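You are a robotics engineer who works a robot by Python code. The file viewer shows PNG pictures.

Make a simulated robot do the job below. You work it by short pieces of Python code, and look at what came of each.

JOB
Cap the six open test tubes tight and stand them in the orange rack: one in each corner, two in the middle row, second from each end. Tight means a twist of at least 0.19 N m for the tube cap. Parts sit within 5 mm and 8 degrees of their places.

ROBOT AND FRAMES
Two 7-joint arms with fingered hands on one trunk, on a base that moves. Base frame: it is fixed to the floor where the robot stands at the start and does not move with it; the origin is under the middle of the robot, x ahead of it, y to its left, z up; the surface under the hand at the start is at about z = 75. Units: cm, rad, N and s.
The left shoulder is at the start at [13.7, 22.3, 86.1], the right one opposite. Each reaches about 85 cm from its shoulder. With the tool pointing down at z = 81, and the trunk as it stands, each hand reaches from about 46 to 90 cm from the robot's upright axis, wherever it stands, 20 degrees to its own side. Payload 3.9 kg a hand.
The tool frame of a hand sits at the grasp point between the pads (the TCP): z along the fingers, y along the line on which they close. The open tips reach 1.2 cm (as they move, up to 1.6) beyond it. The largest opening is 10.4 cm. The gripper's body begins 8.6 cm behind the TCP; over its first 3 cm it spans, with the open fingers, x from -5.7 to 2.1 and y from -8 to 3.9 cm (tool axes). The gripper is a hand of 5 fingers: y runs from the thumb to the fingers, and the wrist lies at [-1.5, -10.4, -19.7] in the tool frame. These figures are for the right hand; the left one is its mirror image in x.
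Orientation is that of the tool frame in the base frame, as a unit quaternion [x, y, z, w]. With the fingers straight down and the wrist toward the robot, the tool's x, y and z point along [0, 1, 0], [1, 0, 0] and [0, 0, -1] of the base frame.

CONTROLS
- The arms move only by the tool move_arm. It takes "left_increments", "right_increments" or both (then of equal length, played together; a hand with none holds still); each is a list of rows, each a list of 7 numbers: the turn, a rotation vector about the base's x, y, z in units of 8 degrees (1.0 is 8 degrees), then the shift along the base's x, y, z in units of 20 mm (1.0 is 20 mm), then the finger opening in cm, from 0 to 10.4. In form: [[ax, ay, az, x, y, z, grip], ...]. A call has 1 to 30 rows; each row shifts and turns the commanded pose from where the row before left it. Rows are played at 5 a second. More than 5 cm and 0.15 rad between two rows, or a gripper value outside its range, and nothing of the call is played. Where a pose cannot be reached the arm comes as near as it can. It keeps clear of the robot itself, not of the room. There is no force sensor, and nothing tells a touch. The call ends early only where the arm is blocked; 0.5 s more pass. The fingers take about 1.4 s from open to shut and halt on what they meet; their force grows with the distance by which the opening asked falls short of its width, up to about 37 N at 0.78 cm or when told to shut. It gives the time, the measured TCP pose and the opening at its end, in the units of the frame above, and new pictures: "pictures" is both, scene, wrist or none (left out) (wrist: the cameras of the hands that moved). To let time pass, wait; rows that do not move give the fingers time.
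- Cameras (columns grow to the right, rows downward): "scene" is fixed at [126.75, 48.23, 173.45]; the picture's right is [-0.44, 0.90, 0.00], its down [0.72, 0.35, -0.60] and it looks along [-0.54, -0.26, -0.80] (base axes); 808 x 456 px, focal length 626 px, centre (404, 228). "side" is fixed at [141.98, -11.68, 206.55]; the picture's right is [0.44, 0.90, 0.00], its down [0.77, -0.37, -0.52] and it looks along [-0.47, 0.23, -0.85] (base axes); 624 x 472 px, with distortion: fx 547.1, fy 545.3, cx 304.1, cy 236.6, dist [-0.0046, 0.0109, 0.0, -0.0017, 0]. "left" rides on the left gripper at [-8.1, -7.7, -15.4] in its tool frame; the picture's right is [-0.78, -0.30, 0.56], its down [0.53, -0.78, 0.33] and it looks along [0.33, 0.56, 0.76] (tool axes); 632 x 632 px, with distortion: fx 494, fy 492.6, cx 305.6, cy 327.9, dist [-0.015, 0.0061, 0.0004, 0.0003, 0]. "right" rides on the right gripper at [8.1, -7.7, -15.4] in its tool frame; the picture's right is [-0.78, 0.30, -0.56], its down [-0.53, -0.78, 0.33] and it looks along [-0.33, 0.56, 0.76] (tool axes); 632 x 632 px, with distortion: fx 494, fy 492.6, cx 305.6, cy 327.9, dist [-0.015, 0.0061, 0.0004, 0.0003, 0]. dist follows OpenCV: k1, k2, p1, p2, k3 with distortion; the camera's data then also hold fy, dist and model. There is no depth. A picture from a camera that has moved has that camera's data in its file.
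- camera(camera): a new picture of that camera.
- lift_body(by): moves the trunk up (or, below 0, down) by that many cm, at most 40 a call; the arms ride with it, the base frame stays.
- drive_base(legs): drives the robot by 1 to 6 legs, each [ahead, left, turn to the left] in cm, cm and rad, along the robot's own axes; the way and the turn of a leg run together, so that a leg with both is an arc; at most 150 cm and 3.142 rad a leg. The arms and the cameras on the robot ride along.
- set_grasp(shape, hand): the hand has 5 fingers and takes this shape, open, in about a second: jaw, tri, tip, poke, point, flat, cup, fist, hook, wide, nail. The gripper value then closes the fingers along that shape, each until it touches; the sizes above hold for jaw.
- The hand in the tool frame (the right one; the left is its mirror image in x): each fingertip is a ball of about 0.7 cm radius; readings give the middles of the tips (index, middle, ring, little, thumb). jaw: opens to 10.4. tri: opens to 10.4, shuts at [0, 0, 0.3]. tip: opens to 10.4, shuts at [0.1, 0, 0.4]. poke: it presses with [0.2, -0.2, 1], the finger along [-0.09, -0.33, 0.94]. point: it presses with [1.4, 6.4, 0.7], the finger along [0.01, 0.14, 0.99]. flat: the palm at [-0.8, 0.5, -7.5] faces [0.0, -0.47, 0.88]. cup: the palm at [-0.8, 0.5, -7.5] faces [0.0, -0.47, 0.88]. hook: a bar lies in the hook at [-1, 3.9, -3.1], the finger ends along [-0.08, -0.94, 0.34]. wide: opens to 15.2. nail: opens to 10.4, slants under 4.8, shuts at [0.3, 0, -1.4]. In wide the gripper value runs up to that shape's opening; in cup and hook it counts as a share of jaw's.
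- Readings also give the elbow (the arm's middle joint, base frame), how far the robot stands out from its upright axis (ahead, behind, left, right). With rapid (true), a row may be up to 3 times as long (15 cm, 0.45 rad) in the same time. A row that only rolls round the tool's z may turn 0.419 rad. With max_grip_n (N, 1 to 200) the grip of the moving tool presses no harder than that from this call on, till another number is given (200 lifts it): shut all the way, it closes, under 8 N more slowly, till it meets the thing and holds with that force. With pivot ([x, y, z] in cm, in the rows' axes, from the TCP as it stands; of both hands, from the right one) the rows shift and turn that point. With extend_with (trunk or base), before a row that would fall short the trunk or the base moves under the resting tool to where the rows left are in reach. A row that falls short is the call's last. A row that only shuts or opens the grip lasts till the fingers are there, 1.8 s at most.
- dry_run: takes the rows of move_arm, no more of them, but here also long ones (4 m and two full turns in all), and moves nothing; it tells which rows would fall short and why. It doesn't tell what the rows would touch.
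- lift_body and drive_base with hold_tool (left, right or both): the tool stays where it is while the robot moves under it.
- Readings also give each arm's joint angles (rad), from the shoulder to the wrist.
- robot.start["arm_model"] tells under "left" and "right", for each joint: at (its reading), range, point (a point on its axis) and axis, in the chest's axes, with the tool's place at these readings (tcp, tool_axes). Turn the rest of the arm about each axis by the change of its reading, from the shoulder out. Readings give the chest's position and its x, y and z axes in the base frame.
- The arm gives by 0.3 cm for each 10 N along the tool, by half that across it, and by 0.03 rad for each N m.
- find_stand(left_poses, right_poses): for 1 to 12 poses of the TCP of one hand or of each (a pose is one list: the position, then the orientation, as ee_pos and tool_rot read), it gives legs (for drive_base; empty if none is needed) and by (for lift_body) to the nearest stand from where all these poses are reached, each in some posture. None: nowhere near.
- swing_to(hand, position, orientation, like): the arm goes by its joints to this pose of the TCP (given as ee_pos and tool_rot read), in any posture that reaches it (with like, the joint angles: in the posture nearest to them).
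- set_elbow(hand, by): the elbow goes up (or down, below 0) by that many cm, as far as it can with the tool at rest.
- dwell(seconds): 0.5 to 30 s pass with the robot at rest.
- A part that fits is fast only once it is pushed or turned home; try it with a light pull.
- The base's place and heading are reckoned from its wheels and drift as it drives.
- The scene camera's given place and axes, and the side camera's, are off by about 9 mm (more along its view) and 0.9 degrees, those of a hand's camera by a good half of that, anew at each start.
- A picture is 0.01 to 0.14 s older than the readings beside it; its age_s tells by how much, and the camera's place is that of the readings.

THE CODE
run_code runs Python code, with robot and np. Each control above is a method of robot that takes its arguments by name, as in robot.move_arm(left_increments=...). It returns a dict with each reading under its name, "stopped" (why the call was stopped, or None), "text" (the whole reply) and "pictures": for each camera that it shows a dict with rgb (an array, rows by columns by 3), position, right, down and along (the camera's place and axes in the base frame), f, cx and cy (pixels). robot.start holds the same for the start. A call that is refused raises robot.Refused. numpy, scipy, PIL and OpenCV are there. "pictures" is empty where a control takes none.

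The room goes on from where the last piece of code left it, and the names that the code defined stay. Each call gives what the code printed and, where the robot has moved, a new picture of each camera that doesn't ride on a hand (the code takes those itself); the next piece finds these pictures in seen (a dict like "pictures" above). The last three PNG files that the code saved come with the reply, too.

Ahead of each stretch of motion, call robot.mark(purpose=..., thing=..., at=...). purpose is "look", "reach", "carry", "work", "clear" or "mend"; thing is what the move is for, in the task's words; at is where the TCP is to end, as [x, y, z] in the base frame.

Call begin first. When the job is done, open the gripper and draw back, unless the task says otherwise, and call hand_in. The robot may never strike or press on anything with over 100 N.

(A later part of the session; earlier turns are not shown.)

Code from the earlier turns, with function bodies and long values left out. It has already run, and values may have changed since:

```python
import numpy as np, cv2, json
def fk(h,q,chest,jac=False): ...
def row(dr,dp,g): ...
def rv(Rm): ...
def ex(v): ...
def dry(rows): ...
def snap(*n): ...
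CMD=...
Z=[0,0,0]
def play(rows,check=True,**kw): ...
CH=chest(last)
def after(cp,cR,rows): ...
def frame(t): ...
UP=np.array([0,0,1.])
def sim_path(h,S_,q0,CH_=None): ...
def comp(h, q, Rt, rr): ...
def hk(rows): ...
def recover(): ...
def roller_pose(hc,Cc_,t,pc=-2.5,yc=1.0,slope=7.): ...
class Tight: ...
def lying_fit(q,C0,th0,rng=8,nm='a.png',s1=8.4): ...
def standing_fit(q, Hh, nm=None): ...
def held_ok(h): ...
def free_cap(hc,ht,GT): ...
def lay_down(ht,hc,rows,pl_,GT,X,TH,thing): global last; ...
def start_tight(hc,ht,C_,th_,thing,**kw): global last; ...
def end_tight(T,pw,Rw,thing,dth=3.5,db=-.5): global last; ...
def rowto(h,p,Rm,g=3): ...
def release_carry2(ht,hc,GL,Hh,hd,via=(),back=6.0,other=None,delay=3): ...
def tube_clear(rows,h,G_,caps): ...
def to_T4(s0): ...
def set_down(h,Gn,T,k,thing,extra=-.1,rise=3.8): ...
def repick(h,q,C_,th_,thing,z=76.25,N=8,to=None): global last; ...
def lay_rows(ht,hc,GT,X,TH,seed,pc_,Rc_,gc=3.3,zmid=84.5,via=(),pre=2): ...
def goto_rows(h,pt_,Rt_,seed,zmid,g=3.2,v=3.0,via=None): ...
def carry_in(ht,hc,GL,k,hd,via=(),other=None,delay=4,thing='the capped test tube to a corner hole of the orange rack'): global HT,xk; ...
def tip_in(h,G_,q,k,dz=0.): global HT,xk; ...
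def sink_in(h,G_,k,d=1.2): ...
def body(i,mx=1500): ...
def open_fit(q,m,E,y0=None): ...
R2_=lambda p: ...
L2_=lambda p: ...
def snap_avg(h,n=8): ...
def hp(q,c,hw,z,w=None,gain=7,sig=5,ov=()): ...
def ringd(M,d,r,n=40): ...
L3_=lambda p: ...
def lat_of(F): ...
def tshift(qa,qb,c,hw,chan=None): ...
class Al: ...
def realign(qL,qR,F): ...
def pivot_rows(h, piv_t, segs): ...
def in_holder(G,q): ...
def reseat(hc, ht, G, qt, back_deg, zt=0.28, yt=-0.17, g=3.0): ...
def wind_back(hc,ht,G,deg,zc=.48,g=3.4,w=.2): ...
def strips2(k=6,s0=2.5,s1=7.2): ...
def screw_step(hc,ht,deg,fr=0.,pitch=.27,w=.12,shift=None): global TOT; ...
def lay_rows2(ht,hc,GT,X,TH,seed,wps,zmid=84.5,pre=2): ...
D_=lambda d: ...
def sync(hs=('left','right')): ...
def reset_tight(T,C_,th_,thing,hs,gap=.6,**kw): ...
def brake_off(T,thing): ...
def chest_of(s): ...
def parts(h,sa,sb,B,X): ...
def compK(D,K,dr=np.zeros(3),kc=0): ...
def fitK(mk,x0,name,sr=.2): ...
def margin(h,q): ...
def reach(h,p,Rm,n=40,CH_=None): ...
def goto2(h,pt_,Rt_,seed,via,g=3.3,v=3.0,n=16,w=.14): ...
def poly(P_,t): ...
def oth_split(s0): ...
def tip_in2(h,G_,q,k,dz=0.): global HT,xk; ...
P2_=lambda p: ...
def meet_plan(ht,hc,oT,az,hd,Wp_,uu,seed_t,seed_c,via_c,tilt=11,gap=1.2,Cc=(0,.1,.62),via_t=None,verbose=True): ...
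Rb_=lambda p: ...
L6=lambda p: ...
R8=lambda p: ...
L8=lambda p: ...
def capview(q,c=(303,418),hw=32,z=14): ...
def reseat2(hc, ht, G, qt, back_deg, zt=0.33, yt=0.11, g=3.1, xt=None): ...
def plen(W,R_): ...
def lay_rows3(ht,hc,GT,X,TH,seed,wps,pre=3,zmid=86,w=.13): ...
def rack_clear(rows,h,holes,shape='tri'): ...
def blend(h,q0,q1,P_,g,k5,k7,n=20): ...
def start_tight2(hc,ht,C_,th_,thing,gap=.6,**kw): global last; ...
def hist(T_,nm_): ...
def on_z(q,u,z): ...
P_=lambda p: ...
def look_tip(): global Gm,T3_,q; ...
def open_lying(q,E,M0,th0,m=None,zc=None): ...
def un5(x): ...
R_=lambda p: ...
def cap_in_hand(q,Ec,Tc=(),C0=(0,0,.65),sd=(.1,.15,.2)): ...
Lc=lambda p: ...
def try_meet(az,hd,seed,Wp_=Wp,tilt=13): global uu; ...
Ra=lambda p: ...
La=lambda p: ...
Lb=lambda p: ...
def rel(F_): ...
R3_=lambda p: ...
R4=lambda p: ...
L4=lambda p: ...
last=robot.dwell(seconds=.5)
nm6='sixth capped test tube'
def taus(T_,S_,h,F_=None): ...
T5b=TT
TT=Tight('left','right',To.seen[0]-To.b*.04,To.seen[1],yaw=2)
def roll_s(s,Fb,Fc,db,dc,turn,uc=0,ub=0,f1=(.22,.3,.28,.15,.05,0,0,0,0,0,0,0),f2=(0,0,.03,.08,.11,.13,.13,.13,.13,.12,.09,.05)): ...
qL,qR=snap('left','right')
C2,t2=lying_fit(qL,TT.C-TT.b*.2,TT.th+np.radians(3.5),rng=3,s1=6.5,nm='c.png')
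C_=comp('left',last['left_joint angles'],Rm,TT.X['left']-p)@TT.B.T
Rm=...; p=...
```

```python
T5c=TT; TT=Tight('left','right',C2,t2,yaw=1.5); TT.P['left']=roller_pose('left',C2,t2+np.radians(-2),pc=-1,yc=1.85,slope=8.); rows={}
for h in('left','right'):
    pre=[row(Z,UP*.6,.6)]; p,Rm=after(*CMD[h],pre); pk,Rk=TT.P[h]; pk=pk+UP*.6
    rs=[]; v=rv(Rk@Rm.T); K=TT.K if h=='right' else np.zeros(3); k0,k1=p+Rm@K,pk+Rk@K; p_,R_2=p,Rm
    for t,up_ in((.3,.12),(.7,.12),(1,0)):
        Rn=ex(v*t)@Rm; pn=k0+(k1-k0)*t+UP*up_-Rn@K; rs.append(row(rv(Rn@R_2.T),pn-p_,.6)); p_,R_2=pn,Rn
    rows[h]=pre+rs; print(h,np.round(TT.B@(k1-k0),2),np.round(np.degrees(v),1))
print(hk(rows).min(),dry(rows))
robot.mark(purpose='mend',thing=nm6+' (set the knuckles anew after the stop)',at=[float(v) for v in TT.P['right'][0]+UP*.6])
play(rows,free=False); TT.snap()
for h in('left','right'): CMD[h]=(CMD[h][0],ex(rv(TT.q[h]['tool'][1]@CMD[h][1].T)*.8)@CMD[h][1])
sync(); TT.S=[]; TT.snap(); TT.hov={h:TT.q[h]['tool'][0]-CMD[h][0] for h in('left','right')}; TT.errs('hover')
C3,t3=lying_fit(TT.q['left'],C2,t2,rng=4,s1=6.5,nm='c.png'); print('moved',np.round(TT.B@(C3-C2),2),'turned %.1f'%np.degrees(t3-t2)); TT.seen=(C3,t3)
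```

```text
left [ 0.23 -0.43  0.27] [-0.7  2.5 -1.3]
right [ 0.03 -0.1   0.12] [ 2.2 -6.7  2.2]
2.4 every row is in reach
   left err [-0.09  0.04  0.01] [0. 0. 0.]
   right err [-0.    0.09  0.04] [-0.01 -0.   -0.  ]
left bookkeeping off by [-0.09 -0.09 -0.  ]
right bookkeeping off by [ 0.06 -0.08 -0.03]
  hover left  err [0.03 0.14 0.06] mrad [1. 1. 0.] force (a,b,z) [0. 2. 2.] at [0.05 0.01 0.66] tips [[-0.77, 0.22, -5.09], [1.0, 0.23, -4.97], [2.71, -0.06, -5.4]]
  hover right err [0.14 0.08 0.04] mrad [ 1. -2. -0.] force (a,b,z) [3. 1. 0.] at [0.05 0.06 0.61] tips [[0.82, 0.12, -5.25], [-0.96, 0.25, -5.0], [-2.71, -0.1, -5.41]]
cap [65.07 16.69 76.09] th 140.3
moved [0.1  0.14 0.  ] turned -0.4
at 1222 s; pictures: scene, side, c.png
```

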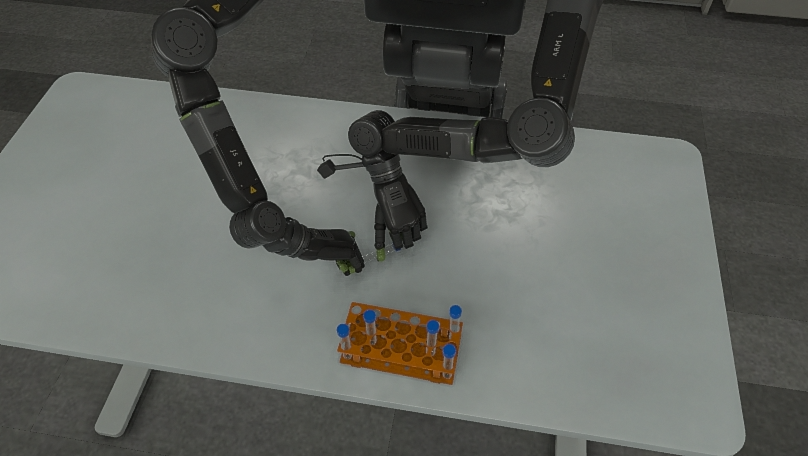

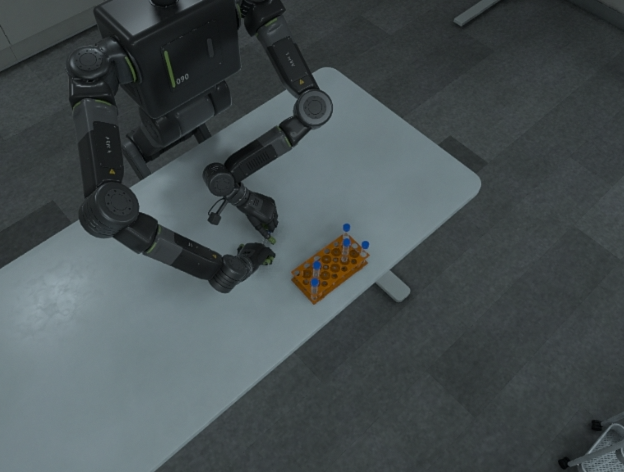

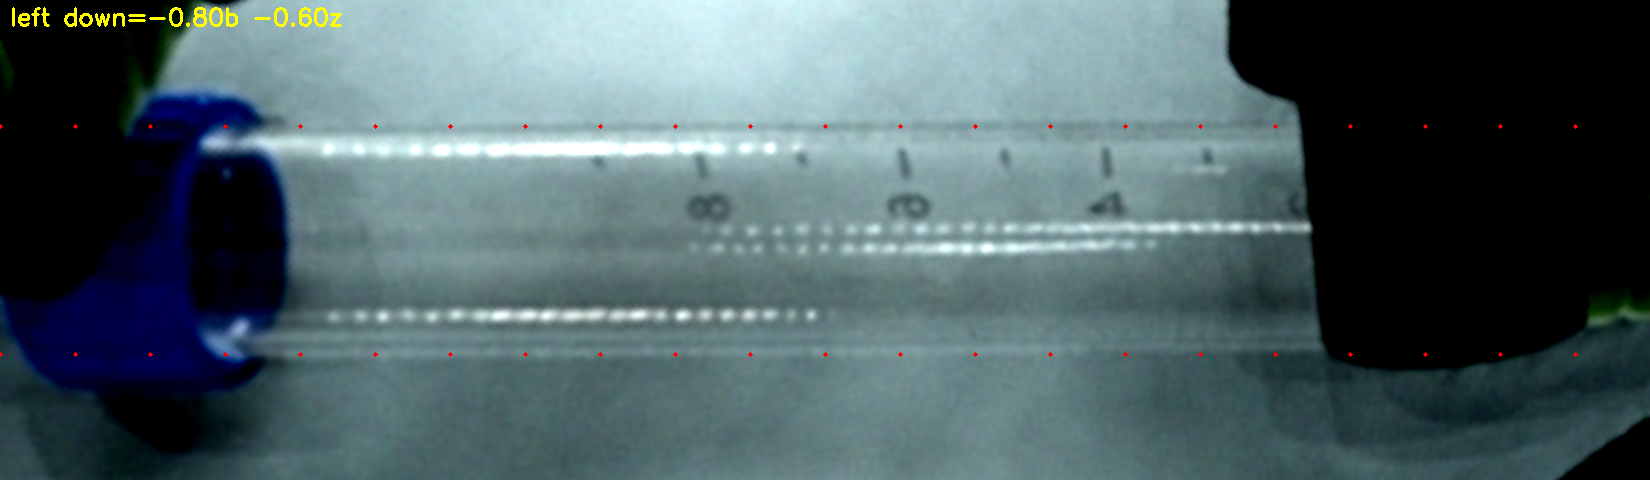

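```python
TT.press(Nc=51,Nb=53,pre=1); print(last['stopped'])
C2,t2=lying_fit(TT.q['left'],TT.C,TT.th,rng=3,s1=6.5,nm=None); print('moved',np.round(TT.B@(C2-TT.C),2),'turned %.1f'%np.degrees(t2-TT.th))
TT.pics(2)
```

```text
2.5
   left err [ 0.68 -0.22  1.92] [ 0.   -0.04 -0.01]
   right err [0.02 0.6  2.13] [ 0.03  0.03 -0.01]
  pressed left  err [-0.68  0.27  1.96] mrad [-27. -29.  -8.] force (a,b,z) [-2.  5. 46.] at [-0.09  0.27 -0.21] tips [[-0.73, 0.07, -5.34], [1.0, 0.23, -4.97], [2.71, -0.06, -5.4]]
  pressed right err [0.34 0.43 2.15] mrad [-6. 38. -7.] force (a,b,z) [ 4. -0. 49.] at [-0.04 -0.01 -0.23] tips [[0.7, 0.13, -5.19], [-0.99, 0.17, -4.93], [-2.71, -0.1, -5.41]]
None
cap [65.01 16.55 76.09] th 140.7
moved [ 0.06 -0.01  0.  ] turned 0.0
at 1224 s; pictures: scene, side, a.png, b.png
```

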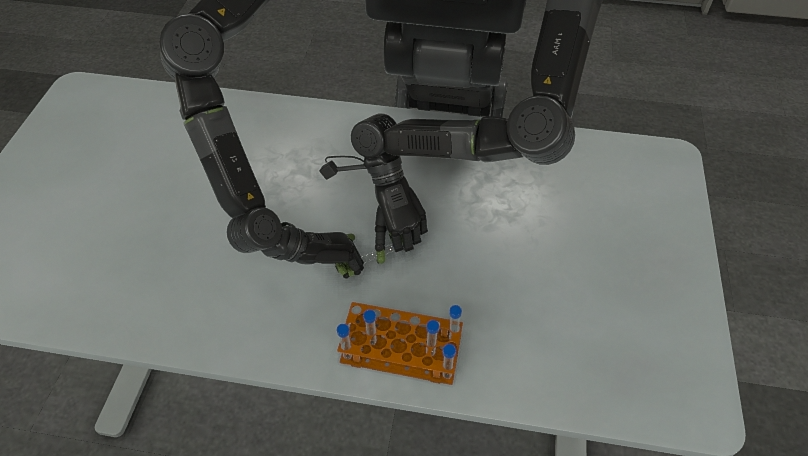

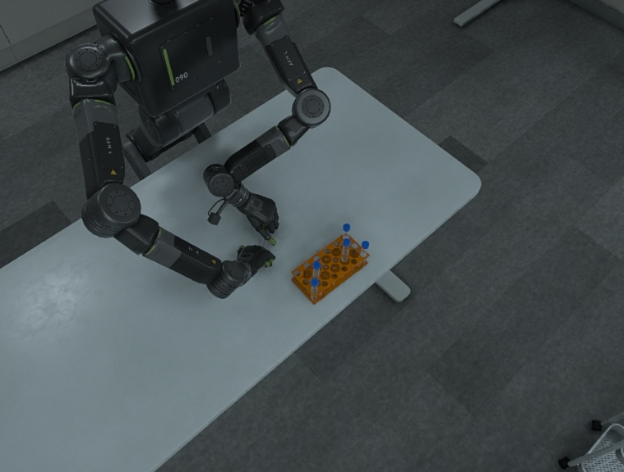

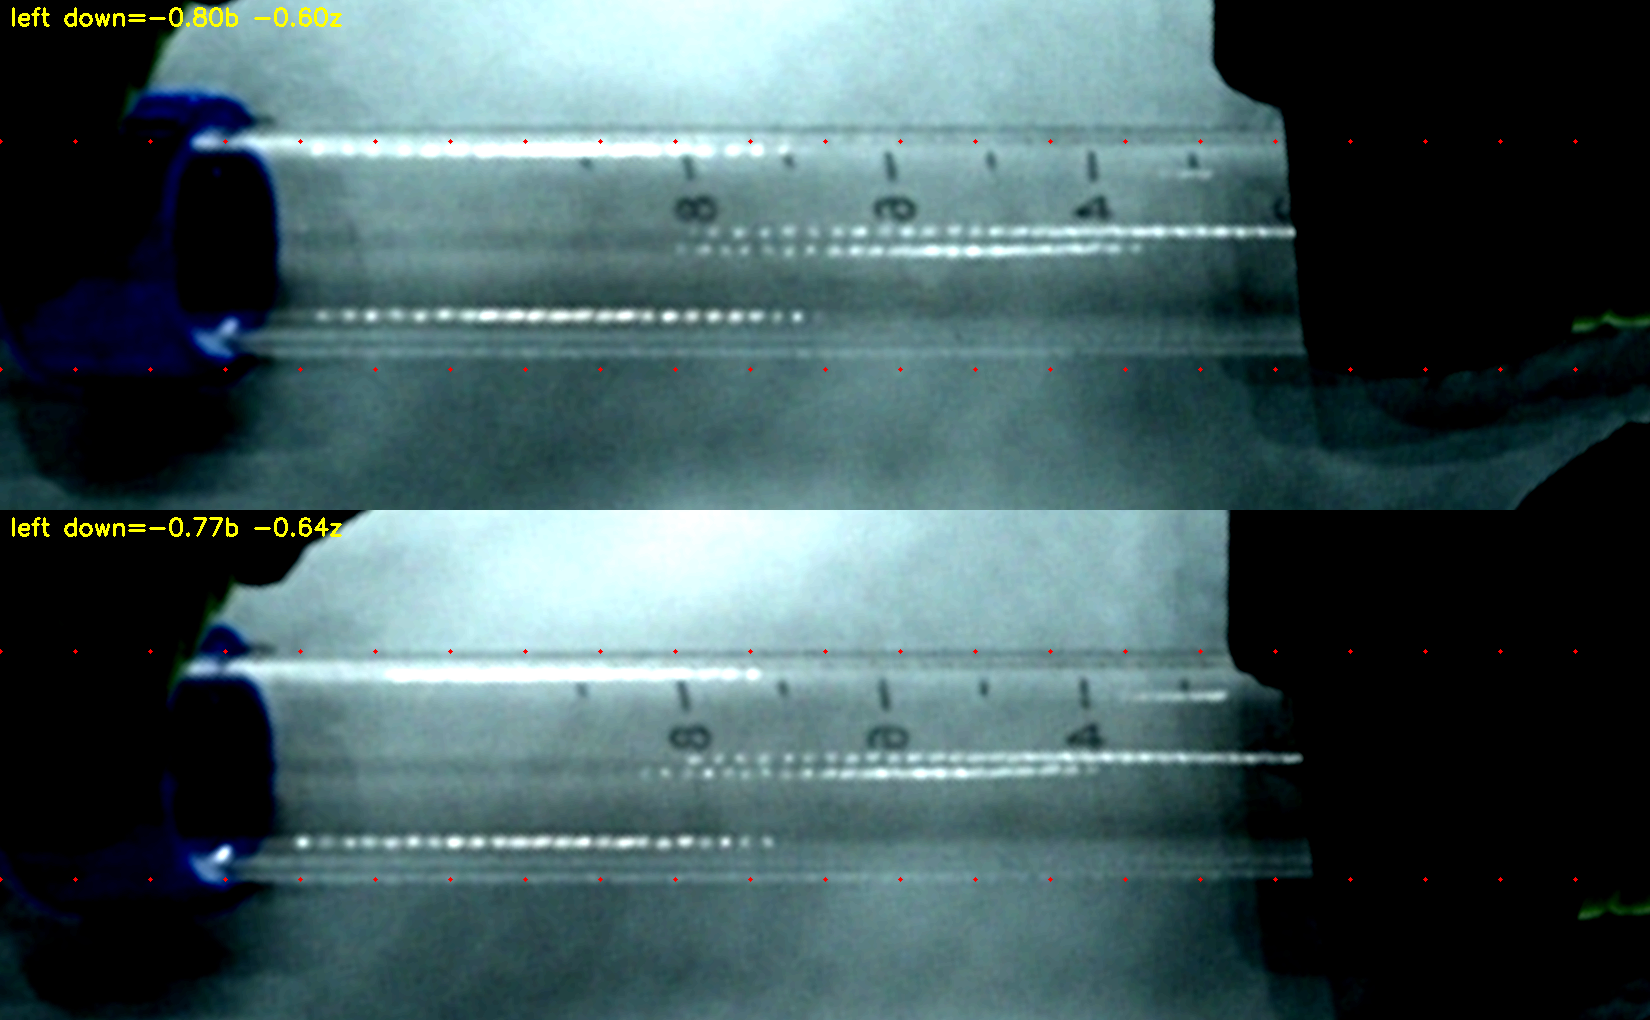

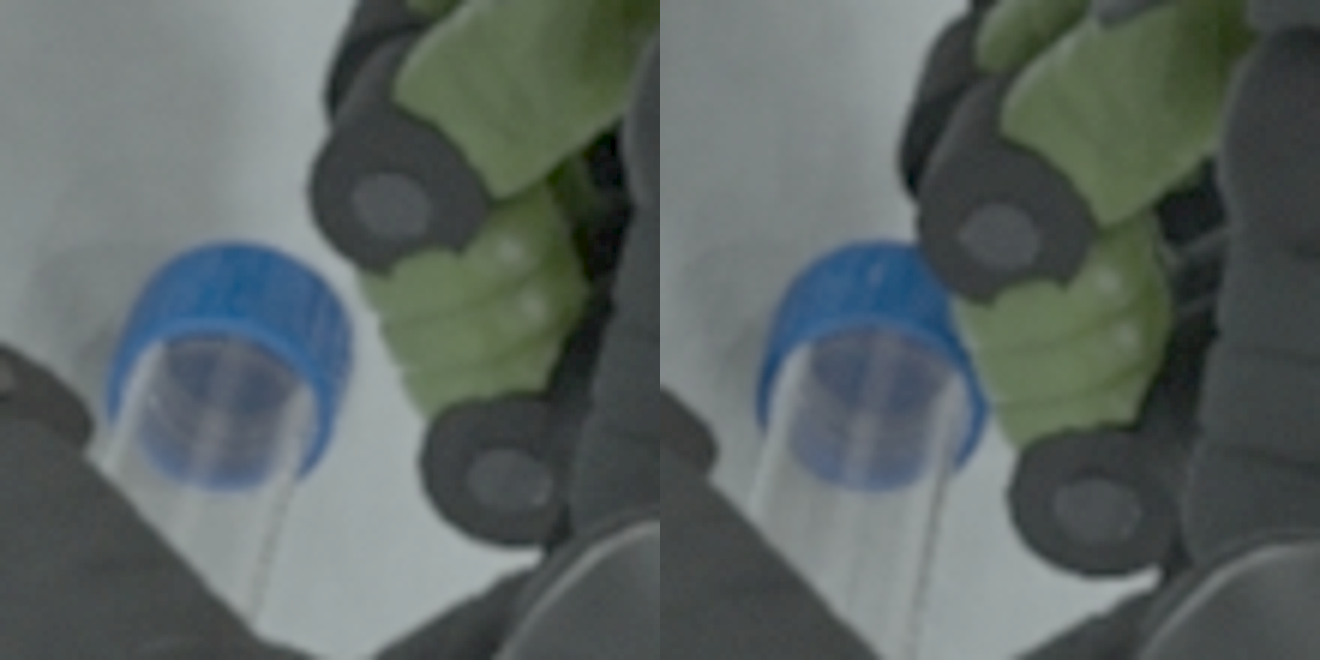

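```python
roll_s(TT,Fb=16,Fc=13,db=.1,dc=.3,turn=4,uc=0,ub=0,f1=(.22,.3,.28,.15,.05,0,0,0),f2=(0,0,.08,.18,.24,.24,.17,.09)); print(last['stopped']); TT.pics(2); hist(TT,'T5d')
C2,t2=lying_fit(TT.q['left'],TT.C-TT.b*.15,TT.th+np.radians(2),rng=3,s1=6.5,nm=None); print('moved',np.round(TT.B@(C2-TT.C),2),'turned %.1f'%np.degrees(t2-TT.th)); print(np.round(last['left_joint angles'],2))
```

```text
right err [-0.45 -0.08  2.16] [0.04 0.03 0.  ]
   left err [0.86 0.26 2.09] [ 0.01 -0.05  0.  ]
  rolled left  err [-0.53  0.76  2.1 ] mrad [-32. -31.   2.] force (a,b,z) [ 1. 13. 51.] at [-0.12 -0.27 -0.05] tips [[-0.66, 0.09, -5.18], [1.0, 0.23, -4.97], [2.71, -0.06, -5.4]]
  rolled right err [ 0.3  -0.35  2.09] mrad [-10.  49.   6.] force (a,b,z) [  5. -19.  52.] at [ 0.07 -0.13 -0.21] tips [[0.7, 0.13, -5.19], [-1.01, 0.12, -5.01], [-2.71, -0.1, -5.41]]
None
T5d 0 l F[0. 2. 2.] e[0.03 0.14 0.06] w[1. 1. 0.] at b 0.01 | r F[3. 1. 0.] e[0.14 0.08 0.04] w[ 1. -2. -0.] at b 0.06
T5d 1 l F[-3.  5. 47.] e[-0.68  0.27  1.96] w[-27. -29.  -8.] at b 0.27 | r F[ 4. -0. 49.] e[0.34 0.43 2.15] w[-6. 38. -7.] at b -0.01
T5d 2 l F[-0. 14. 51.] e[-0.53  0.76  2.1 ] w[-32. -31.   2.] at b -0.27 | r F[  6. -21.  52.] e[ 0.3  -0.35  2.09] w[-10.  49.   6.] at b -0.13
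cap [64.87 16.42 76.09] th 141.1
moved [ 0.09 -0.2   0.  ] turned 0.4
[ 0.96 -0.03 -1.86  1.54 -2.69  1.85 -0.84]
at 1226 s; pictures: scene, side, a.png, b.png
```

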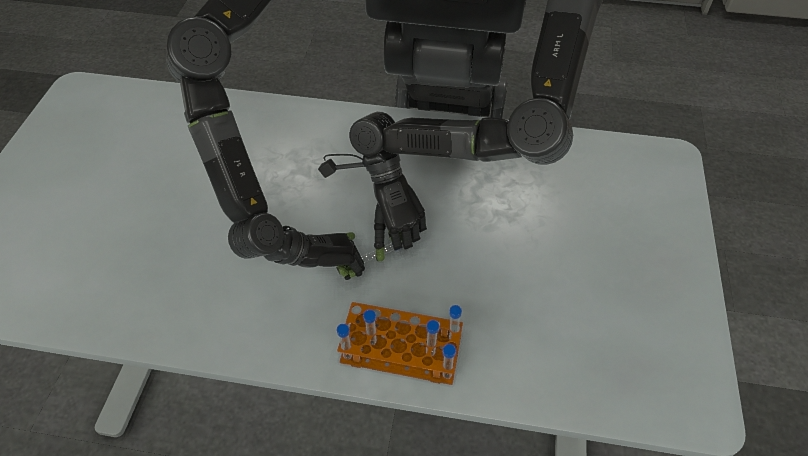

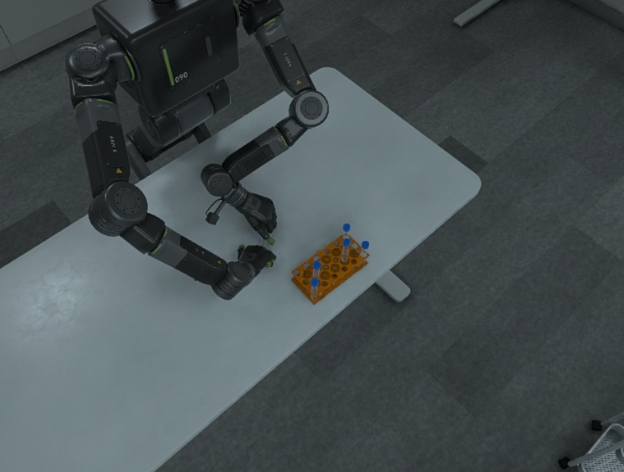

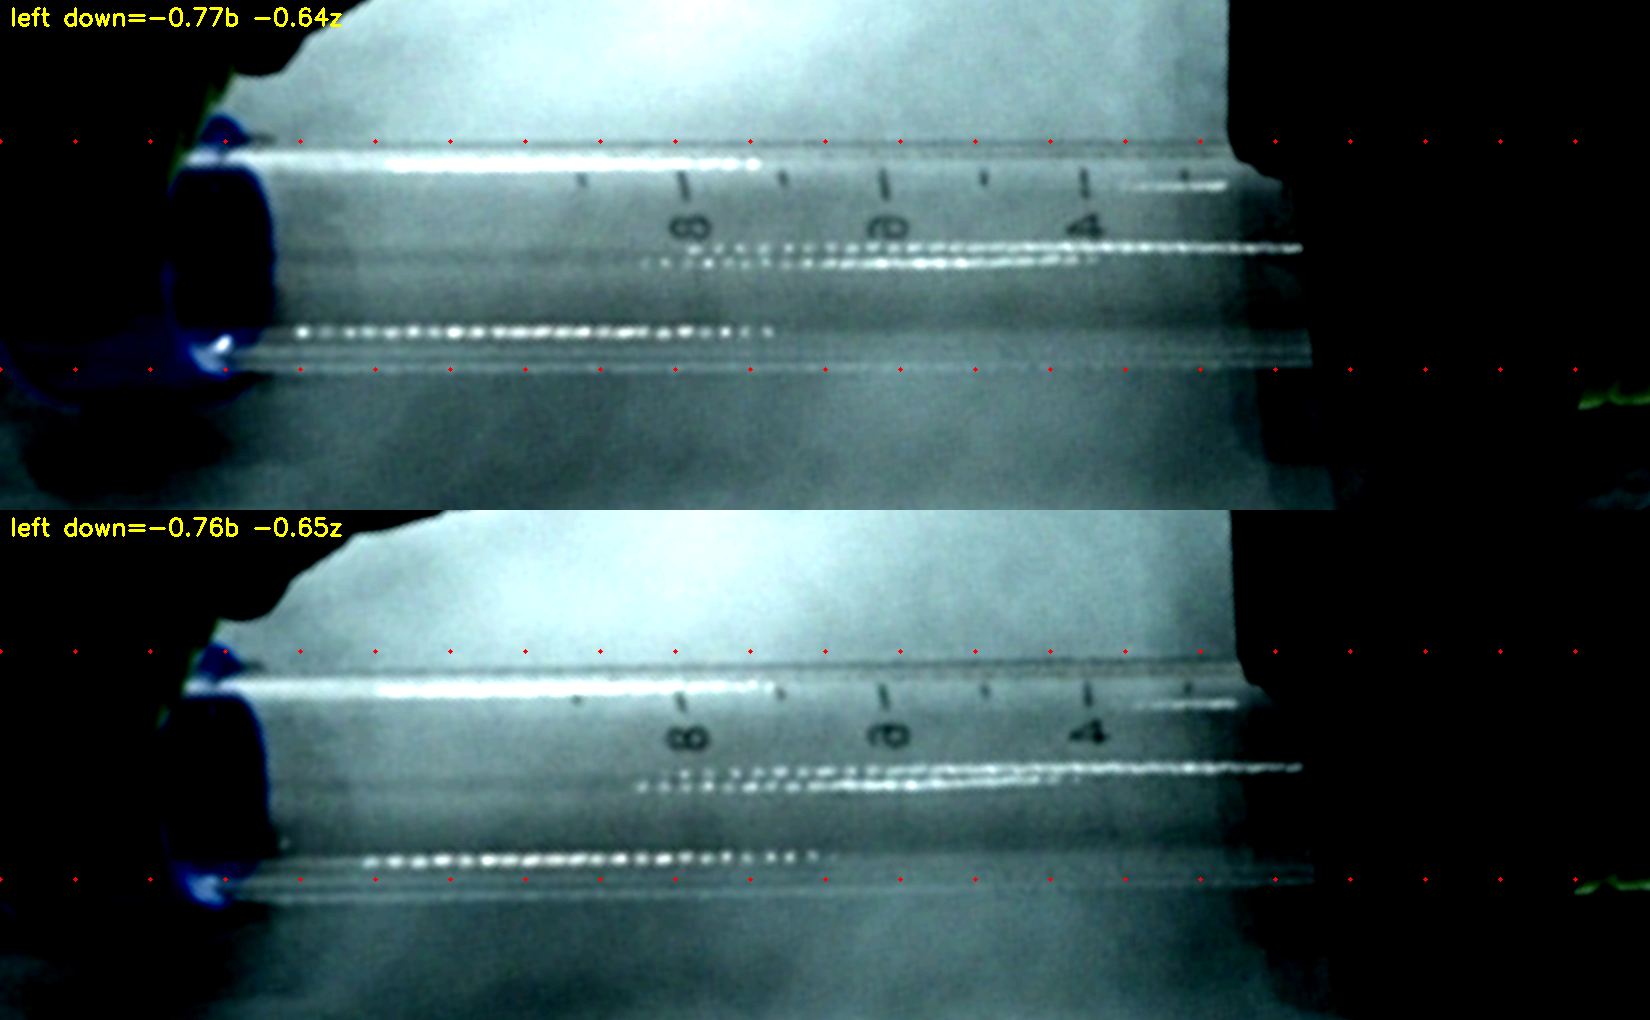

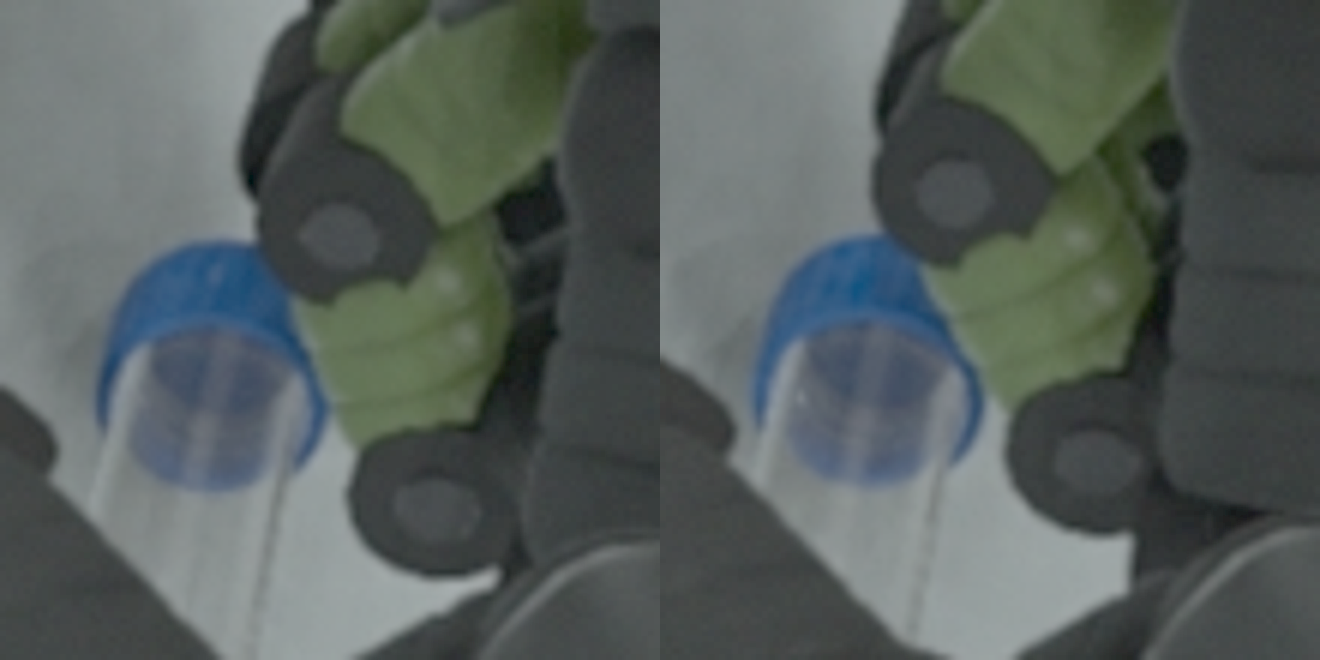

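```python
roll_s(TT,Fb=2,Fc=0,db=.12,dc=.8,turn=4,uc=.05,ub=0,f1=(.2,.25,.25,.2,.1,0,0),f2=(.08,.15,.19,.19,.18,.13,.08)); print(last['stopped']); TT.pics(3); hist(TT,'T5d')
C2,t2=lying_fit(TT.q['left'],TT.C-TT.b*.55,TT.th+np.radians(4),rng=3,s1=6.5,nm=None); print('moved',np.round(TT.B@(C2-TT.C),2),'turned %.1f'%np.degrees(t2-TT.th)); print(np.round(last['left_joint angles'],2))
```

```text
right err [-0.49  0.04  2.01] [0.04 0.02 0.  ]
   left err [0.74 0.11 2.04] [ 0.01 -0.05 -0.  ]
  rolled left  err [-0.52  0.61  2.1 ] mrad [-37. -30.   1.] force (a,b,z) [ 2. 11. 52.] at [-0.11 -1.21 -0.  ] tips [[-0.69, 0.11, -5.07], [1.0, 0.23, -4.97], [2.71, -0.06, -5.4]]
  rolled right err [ 0.31 -0.24  2.08] mrad [-14.  40.   5.] force (a,b,z) [  5. -16.  50.] at [ 0.1   0.04 -0.25] tips [[0.8, 0.1, -5.22], [-1.02, 0.15, -4.91], [-2.71, -0.1, -5.41]]
None
T5d 0 l F[0. 2. 2.] e[0.03 0.14 0.06] w[1. 1. 0.] at b 0.01 | r F[3. 1. 0.] e[0.14 0.08 0.04] w[ 1. -2. -0.] at b 0.06
T5d 1 l F[-3.  5. 47.] e[-0.68  0.27  1.96] w[-27. -29.  -8.] at b 0.27 | r F[ 4. -0. 49.] e[0.34 0.43 2.15] w[-6. 38. -7.] at b -0.01
T5d 2 l F[-0. 14. 51.] e[-0.53  0.76  2.1 ] w[-32. -31.   2.] at b -0.27 | r F[  6. -21.  52.] e[ 0.3  -0.35  2.09] w[-10.  49.   6.] at b -0.13
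T5d 3 l F[ 1. 12. 50.] e[-0.52  0.61  2.1 ] w[-37. -30.   1.] at b -1.21 | r F[  7. -19.  51.] e[ 0.31 -0.24  2.08] w[-14.  40.   5.] at b 0.04
cap [64.61 16.07 76.09] th 146.9
moved [ 0.07 -0.64  0.01] turned 6.2
[ 0.91 -0.04 -1.82  1.54 -2.75  1.88 -0.87]
at 1229 s; pictures: scene, side, a.png, b.png
```

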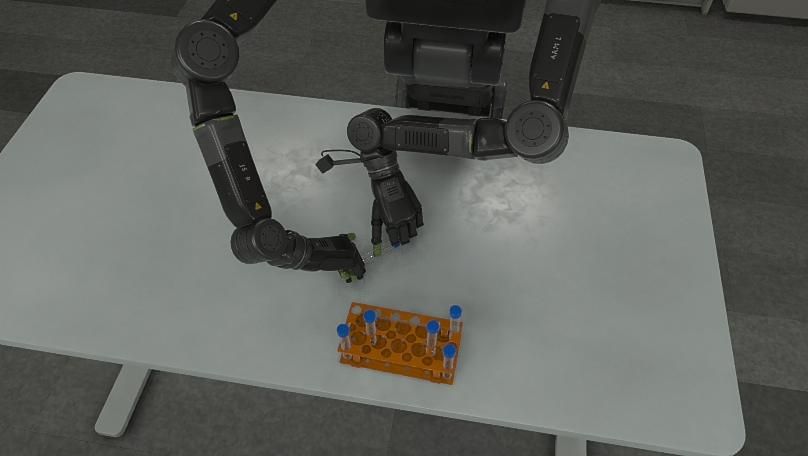

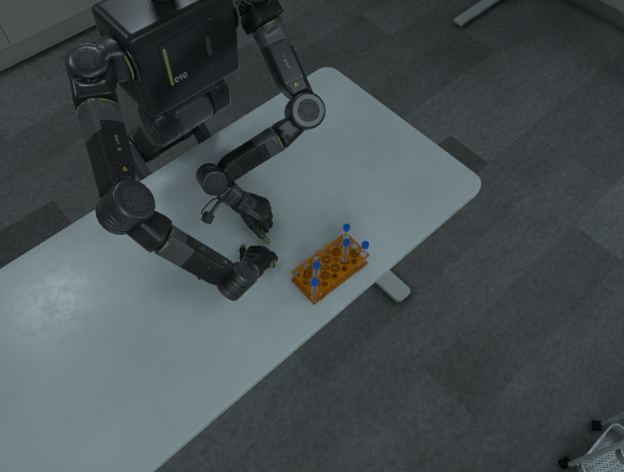

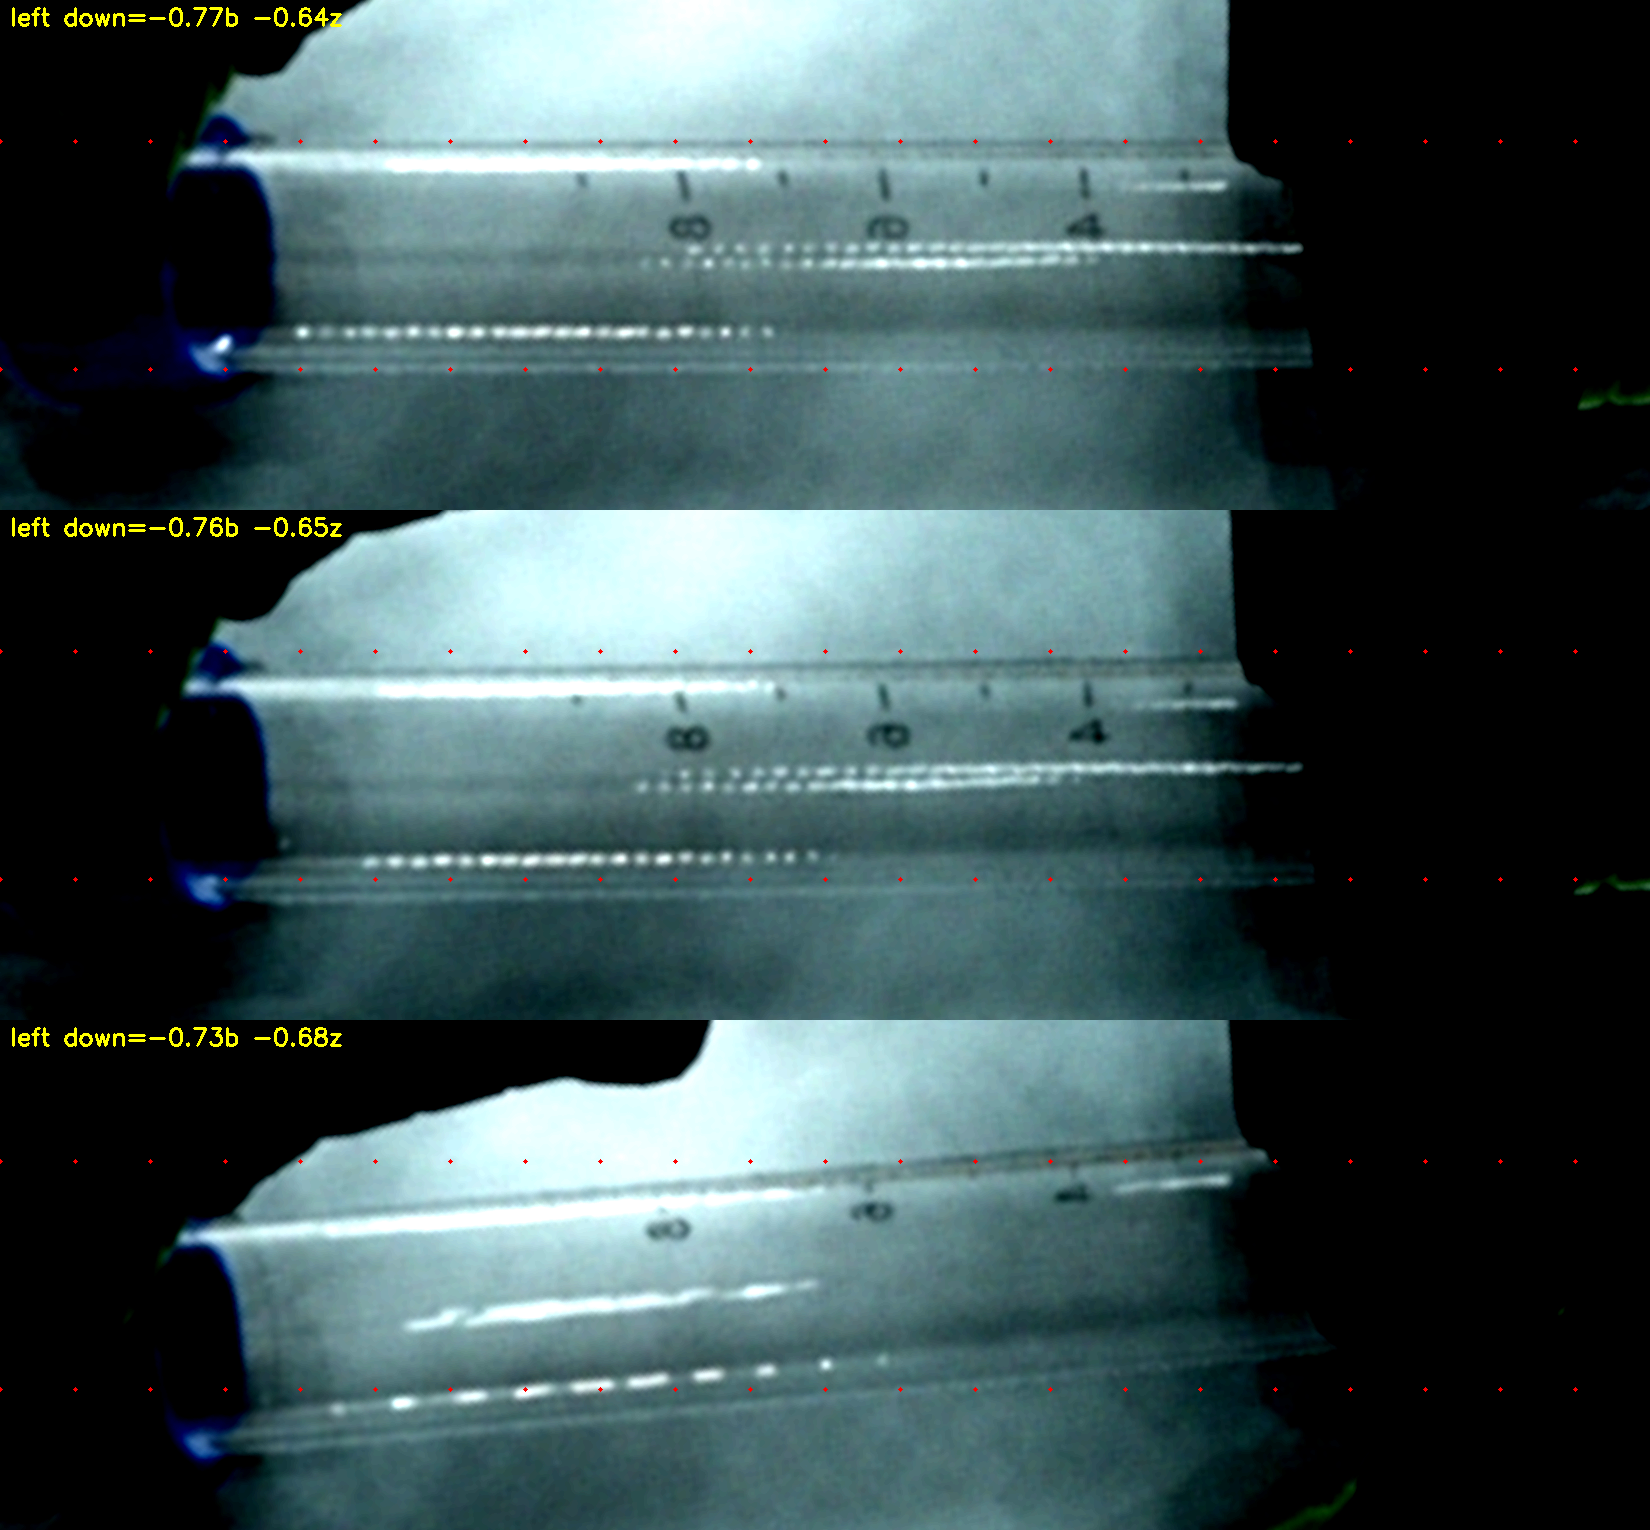

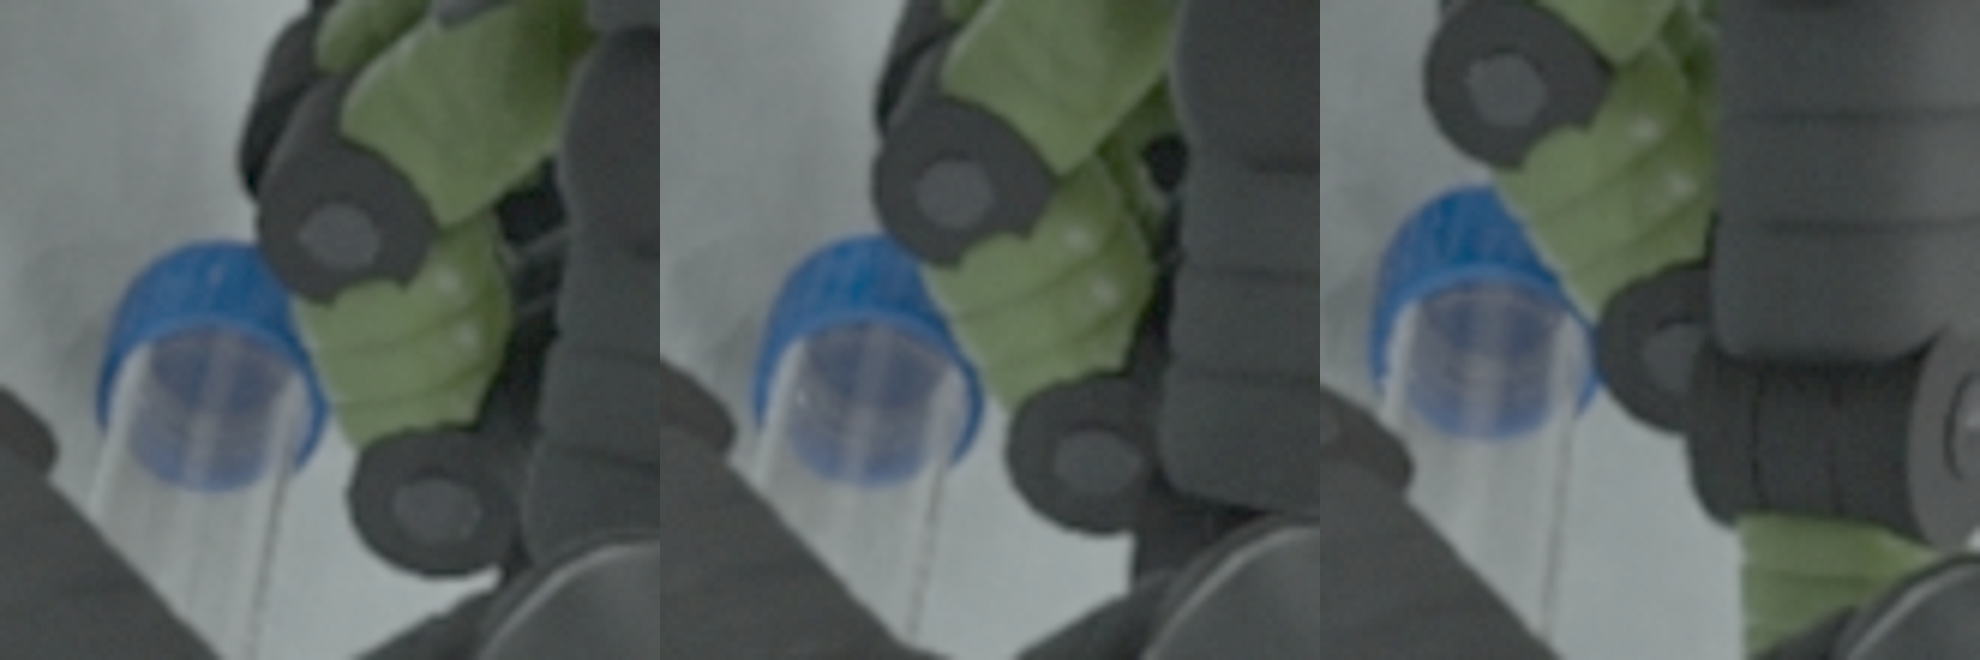

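```python
for i in range(700,740):
    try: b_=body(i)
    except Exception: continue
    print(i,b_[:170].replace('\n',' / '))
```

```text
700 for i in range(481,500): /     b=body(i,1100) /     if b: print('-----',i); print(b)
701 sync() / print(p5,R5r,CMD['left'][0],GR) / M5,d5=tubeW(5); print(M5,d5,np.degrees(np.arctan2(d5[1],d5[0]))) / pl,Rl=CMD['left']; print(np.degrees(rv(R5r@Rl.T))) / g5=M5-d5*4.9; g
702 r2,S2_=plan(v=3.2,w=.1,left=[(pl+[-2,5,2.],ex(rv(R5r@Rl.T)*.08)@Rl,3.2),(np.array([73,50,90.]),ex(rv(R5r@Rl.T)*.6)@Rl,3.2),(g5+[.8,-3,9.5],R5r,3.2),(g5+UP*6,R5r,3.2)]) / ro
703 save(hp(qL,(372,435),100,6,w=150,gain=6),'a.png') / print(inspect.getsource(tube_res)); print(inspect.getsource(lay_down)); print(inspect.getsource(held_ok)) / for i in (478,
704 <def open_lying> / o_=(222,335) / E=[cc(o_,6,p) for p in[(600,658),(800,542),(1000,426),(1200,308),(1300,250),(1360,234),(1420,260),(1455,305),(1460,345),(1440,395),(1400,425
705 Rm=CMD['left'][1] / play({'left':[row(Z,-Rm[:,1]*.08-UP*.17,2.6)]},free=False) / play({'left':[row(Z,Z,0)]},free=False,max_grip_n=10); last=robot.dwell(seconds=.5); st('left'
706 o_=(200,310) / E=np.array([cc(o_,6,p) for p in[(340,675),(410,625),(820,330),(950,232),(1080,132),(1160,101),(1230,120),(1275,170),(1291,225),(1270,285),(1220,335),(1100,42
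707 pl,Rl=CMD['left'] / dv=np.array([np.cos(THG),np.sin(THG),0]); RL=Rdown(THG-np.pi/2); dt_=np.array([1,-.075,-.02]); dt_/=np.linalg.norm(dt_); RL=align(RL@dt_,dv)@RL / XL=np.ar
708 robot.mark(purpose='carry',thing='sixth test tube, to within reach of the right hand',at=[float(v) for v in XL]) / r={'left':r2['left']+[row(Z,-UP*.72*f,0) for f in(.5,.33,
709 o_=(210,320) / E=[cc(o_,6,p) for p in[(450,752),(650,612),(850,470),(1050,330),(1220,208),(1290,181),(1360,205),(1400,250),(1411,295),(1390,355),(1340,397),(1150,522),(950,
710 for i in range(628,656): /     b=body(i,800) /     if 'play(' in b or 'screw_step' in b or 'reseat' in b: print('-----',i); print(b) / print(inspect.getsource(screw_step)) / prin
711 sync() / C1w=w2o(np.r_[V('C1')[:2],75.6]); print(C1w) / pl,Rl=CMD['left']; pr,Rr=CMD['right'] / th5=np.arctan2(d5[1],d5[0]); Rg=tube_R('right',th5); pg=M5-d5*5.2; pg[2]=76.1 / fo
712 Rc=D_(45); pc=np.r_[C1w[:2],76.2]-Rc@[0,.1,0] / r2,S2_=plan(v=2.8,w=.11,left=[(pl+[-3,3.5,2.5],ex(rv(Rc@Rl.T)*.1)@Rl,3.3),(pc+[4,-4,6.5],ex(rv(Rc@Rl.T)*.85)@Rl,3.3),(pc+UP*
713 o_=(100,315) / E=[cc(o_,6,p) for p in[(750,376),(950,496),(1200,646),(1450,796),(600,540),(800,659),(1000,778)]] / M5,d5=open_lying(qR,E,M5,th5,m=cc(o_,6,(461,331))) / th5=np.a
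714 Rr=CMD['right'][1] / play({'right':[row(Z,Rr[:,1]*.1-UP*.1,2.6)]},free=False); st('right') / play({'right':[row(Z,Z,0)]},free=False,max_grip_n=10) / play({'left':[row(Z,-CMD['l
715 robot.mark(purpose='carry',thing='sixth test tube and its cap, to meet in front of the chest',at=[float(v) for v in Wp]) / play({'right':[row(Z,[0,0,z_],0) for z_ in(.3,.5,
716 R_=lambda p:cc((135,310),6,p) / oT=open_fit(qR,R_((339,292)),[R_(p) for p in[(600,297),(720,363),(840,431),(1260,670),(1340,716),(480,509),(620,582),(760,655),(880,717)]]);
717 Ls=[(k,p_) for k,p_ in enumerate(PICS) if p_['name']=='right' and 'state' in p_ and .7<p_['state']['right_grip_width']<1.9] / seen_=None; sel=[] / for k,p_ in Ls: /     t=p_['s
718 ims=[zoom(p_,(295,405),60,6,g=.7,w=55) for p_ in (qR,PICS[958],PICS[360])] / save(np.hstack(ims),'a.png') / for k in (360,288,958):  /     try: /         o=held_fit(PICS[k],z0=.4
719 pr,Rr=CMD['right'] / robot.mark(purpose='mend',thing='sixth test tube sits at the very fingertips: grip it deeper',at=[float(v) for v in np.r_[pr[:2],76.13]]) / dz=pr[2]-76.4
720 save(zoom(qR,(295,410),75,10,g=.6,w=85),'a.png') / print(inspect.getsource(sync)) / E=[R_(p) for p in[(600,291),(720,359),(1200,634),(1340,714),(500,518),(660,606),(840,704),
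721 play({'right':[row(Z,-UP*.16+CMD['right'][1][:,1]*.03,2.8)]},free=False); st('right'); print(cur('right')[0]) / play({'right':[row(Z,Z,0)]},free=False,max_grip_n=6); last=r
722 robot.mark(purpose='carry',thing='sixth test tube and its cap, to meet in front of the chest',at=[float(v) for v in Wp]) / play({'right':[row(Z,[0,0,z_],0) for z_ in(.3,.5,
723 oT=open_fit(qR,R_((366,270)),[R_(p) for p in[(620,284),(730,354),(850,431),(1260,689),(1340,741),(490,487),(620,566),(760,646),(880,716)]]); print(oT['Mt'],oT['dt']) / for 
724 <def try_meet> / for az,hd,seed in((36,65,[-.07,.48,-.7,1.82,-.07,.1,1.92]),(36,75,[.2,.7,-1.1,1.84,.95,.35,1.1]),(45,65,[.2,.7,-1.1,1.84,.95,.35,1.1])): /     try_meet(az,hd
725 az,hd,tilt=42,66,12 / uu=rotm(UP,RB[2]+np.radians(az+37-90-12))@np.array([1.,0,0]); vv=np.cross(UP,uu) / rows,tp,Rs,Rh_=meet_plan('right','left',oT,az,hd,Wp,uu,[.2,.7,-1.1,1.
726 robot.mark(purpose='carry',thing='sixth cap over the mouth of the sixth test tube',at=[float(v) for v in tp]) / play(rows); show(); held_ok('right'); sync() / qL=snap_avg('le
727 Ra=lambda p:cc((110,275),10,p); La=lambda p:cc((280,375),10,p); Lb=lambda p:cc((280,385),16,p) / save(hp(qR,(235,385),55,10,w=85,gain=4),'b.png') / mt=Ra((840,824)); Et=[Ra(p
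728 Et=Et+[cc((150,330),10,p) for p in[(800,722),(1000,835),(1200,950),(1100,418),(1300,545)]] / F=pair4(qR,qL,mt,Et,Ec,Rc_=Rr_,M0=M0,d0=d0,dprior=.05,Cc0=(0,0,.75),cprior=.2,B
729 R3_=lambda p:cc((130,313),14,p) / Bt2=[R3_(p) for p in[(272,497),(340,570),(430,665),(520,757),(590,797),(622,786),(720,705),(830,605),(1106,278),(1090,250),(350,385),(310,
730 play({'left':[row(Z,-vv*.08-uu*.02-dn*.02,0),row(Z,-vv*.05-uu*.02-dn*.06,0),row(Z,-dn*.07,0)]},free=False) / qL=snap_avg('left',8); qR=snap_avg('right',8); print(cam_motion
731 Bt3=[R3_(p) for p in[(312,555),(385,640),(470,728),(560,815),(630,857),(662,846),(760,770),(860,680),(1156,335),(1140,298),(1118,278),(385,450),(345,497)]] / Ec3=[La(p) for
732 robot.mark(purpose='carry',thing='sixth cap level onto the neck',at=[float(v) for v in CMD['left'][0]-dn*.65]) / play({'left':[row(Z,-uu*.05+vv*.01-dn*.01,0),row(Z,-uu*.04+
733 q1L=qL; q1R=qR; RIM=F2['Cc']+[0,0,HC/2] / lv=rv(align(F2['a'],F2['d'])); print(np.degrees(lv)) / rows=pivot_rows('left',RIM,[(lv*f,-dn*z_+uu*u_) for f,z_,u_ in((.08,.06,0),(.
734 R4=lambda p:cc((130,315),10,p); L4=lambda p:cc((280,385),10,p) / Bt4=[R4(p) for p in[(360,535),(450,603),(540,657),(625,697),(660,685),(720,635),(765,580),(920,275),(900,24
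735 F=dict(F3); F['d']=np.array([0,0,1.]); q2L=qL; q2R=qR / robot.mark(purpose='work',thing='start the sixth cap on the thread',at=[float(v) for v in CMD['left'][0]-UP*.2]) / r=s
736 o=held_fit(qR,z0=.45); print(o['z'],o['sl'],o['y0'],o['n']); QH=[qR]; HO=[o] / F['Cc']=np.array([.02,-.05,.72]) / robot.mark(purpose='work',thing='screw the sixth cap on',at=
737 qL=snap_avg('left',8); qR=snap_avg('right',8) / save(np.vstack([zoom(q_,(212,370),30,16,g=.7,w=55,st=True) for q_ in(q2R,qR)]),'a.png'); save(hp(qL,(365,440),55,10,w=85,gai
738 G=capped_fit('left',[(qL,None),(qR,None)],a0=[0,0,1],C0=F['Cc'],cprior=.1,aprior=.04,auto=2); m,c,a=in_holder(G,qR)
739 Rr=CMD['right'][1]; F['Cc']=np.array([.07,-.04,.73]) / q=screw_step('left','right',105,w=.13,pitch=.15,shift=-Rr[:,2]*.12+Rr[:,1]*.06); st('left'); st('right') / qL=snap_avg(
at 1229 s; pictures: none, as the robot has not moved
```

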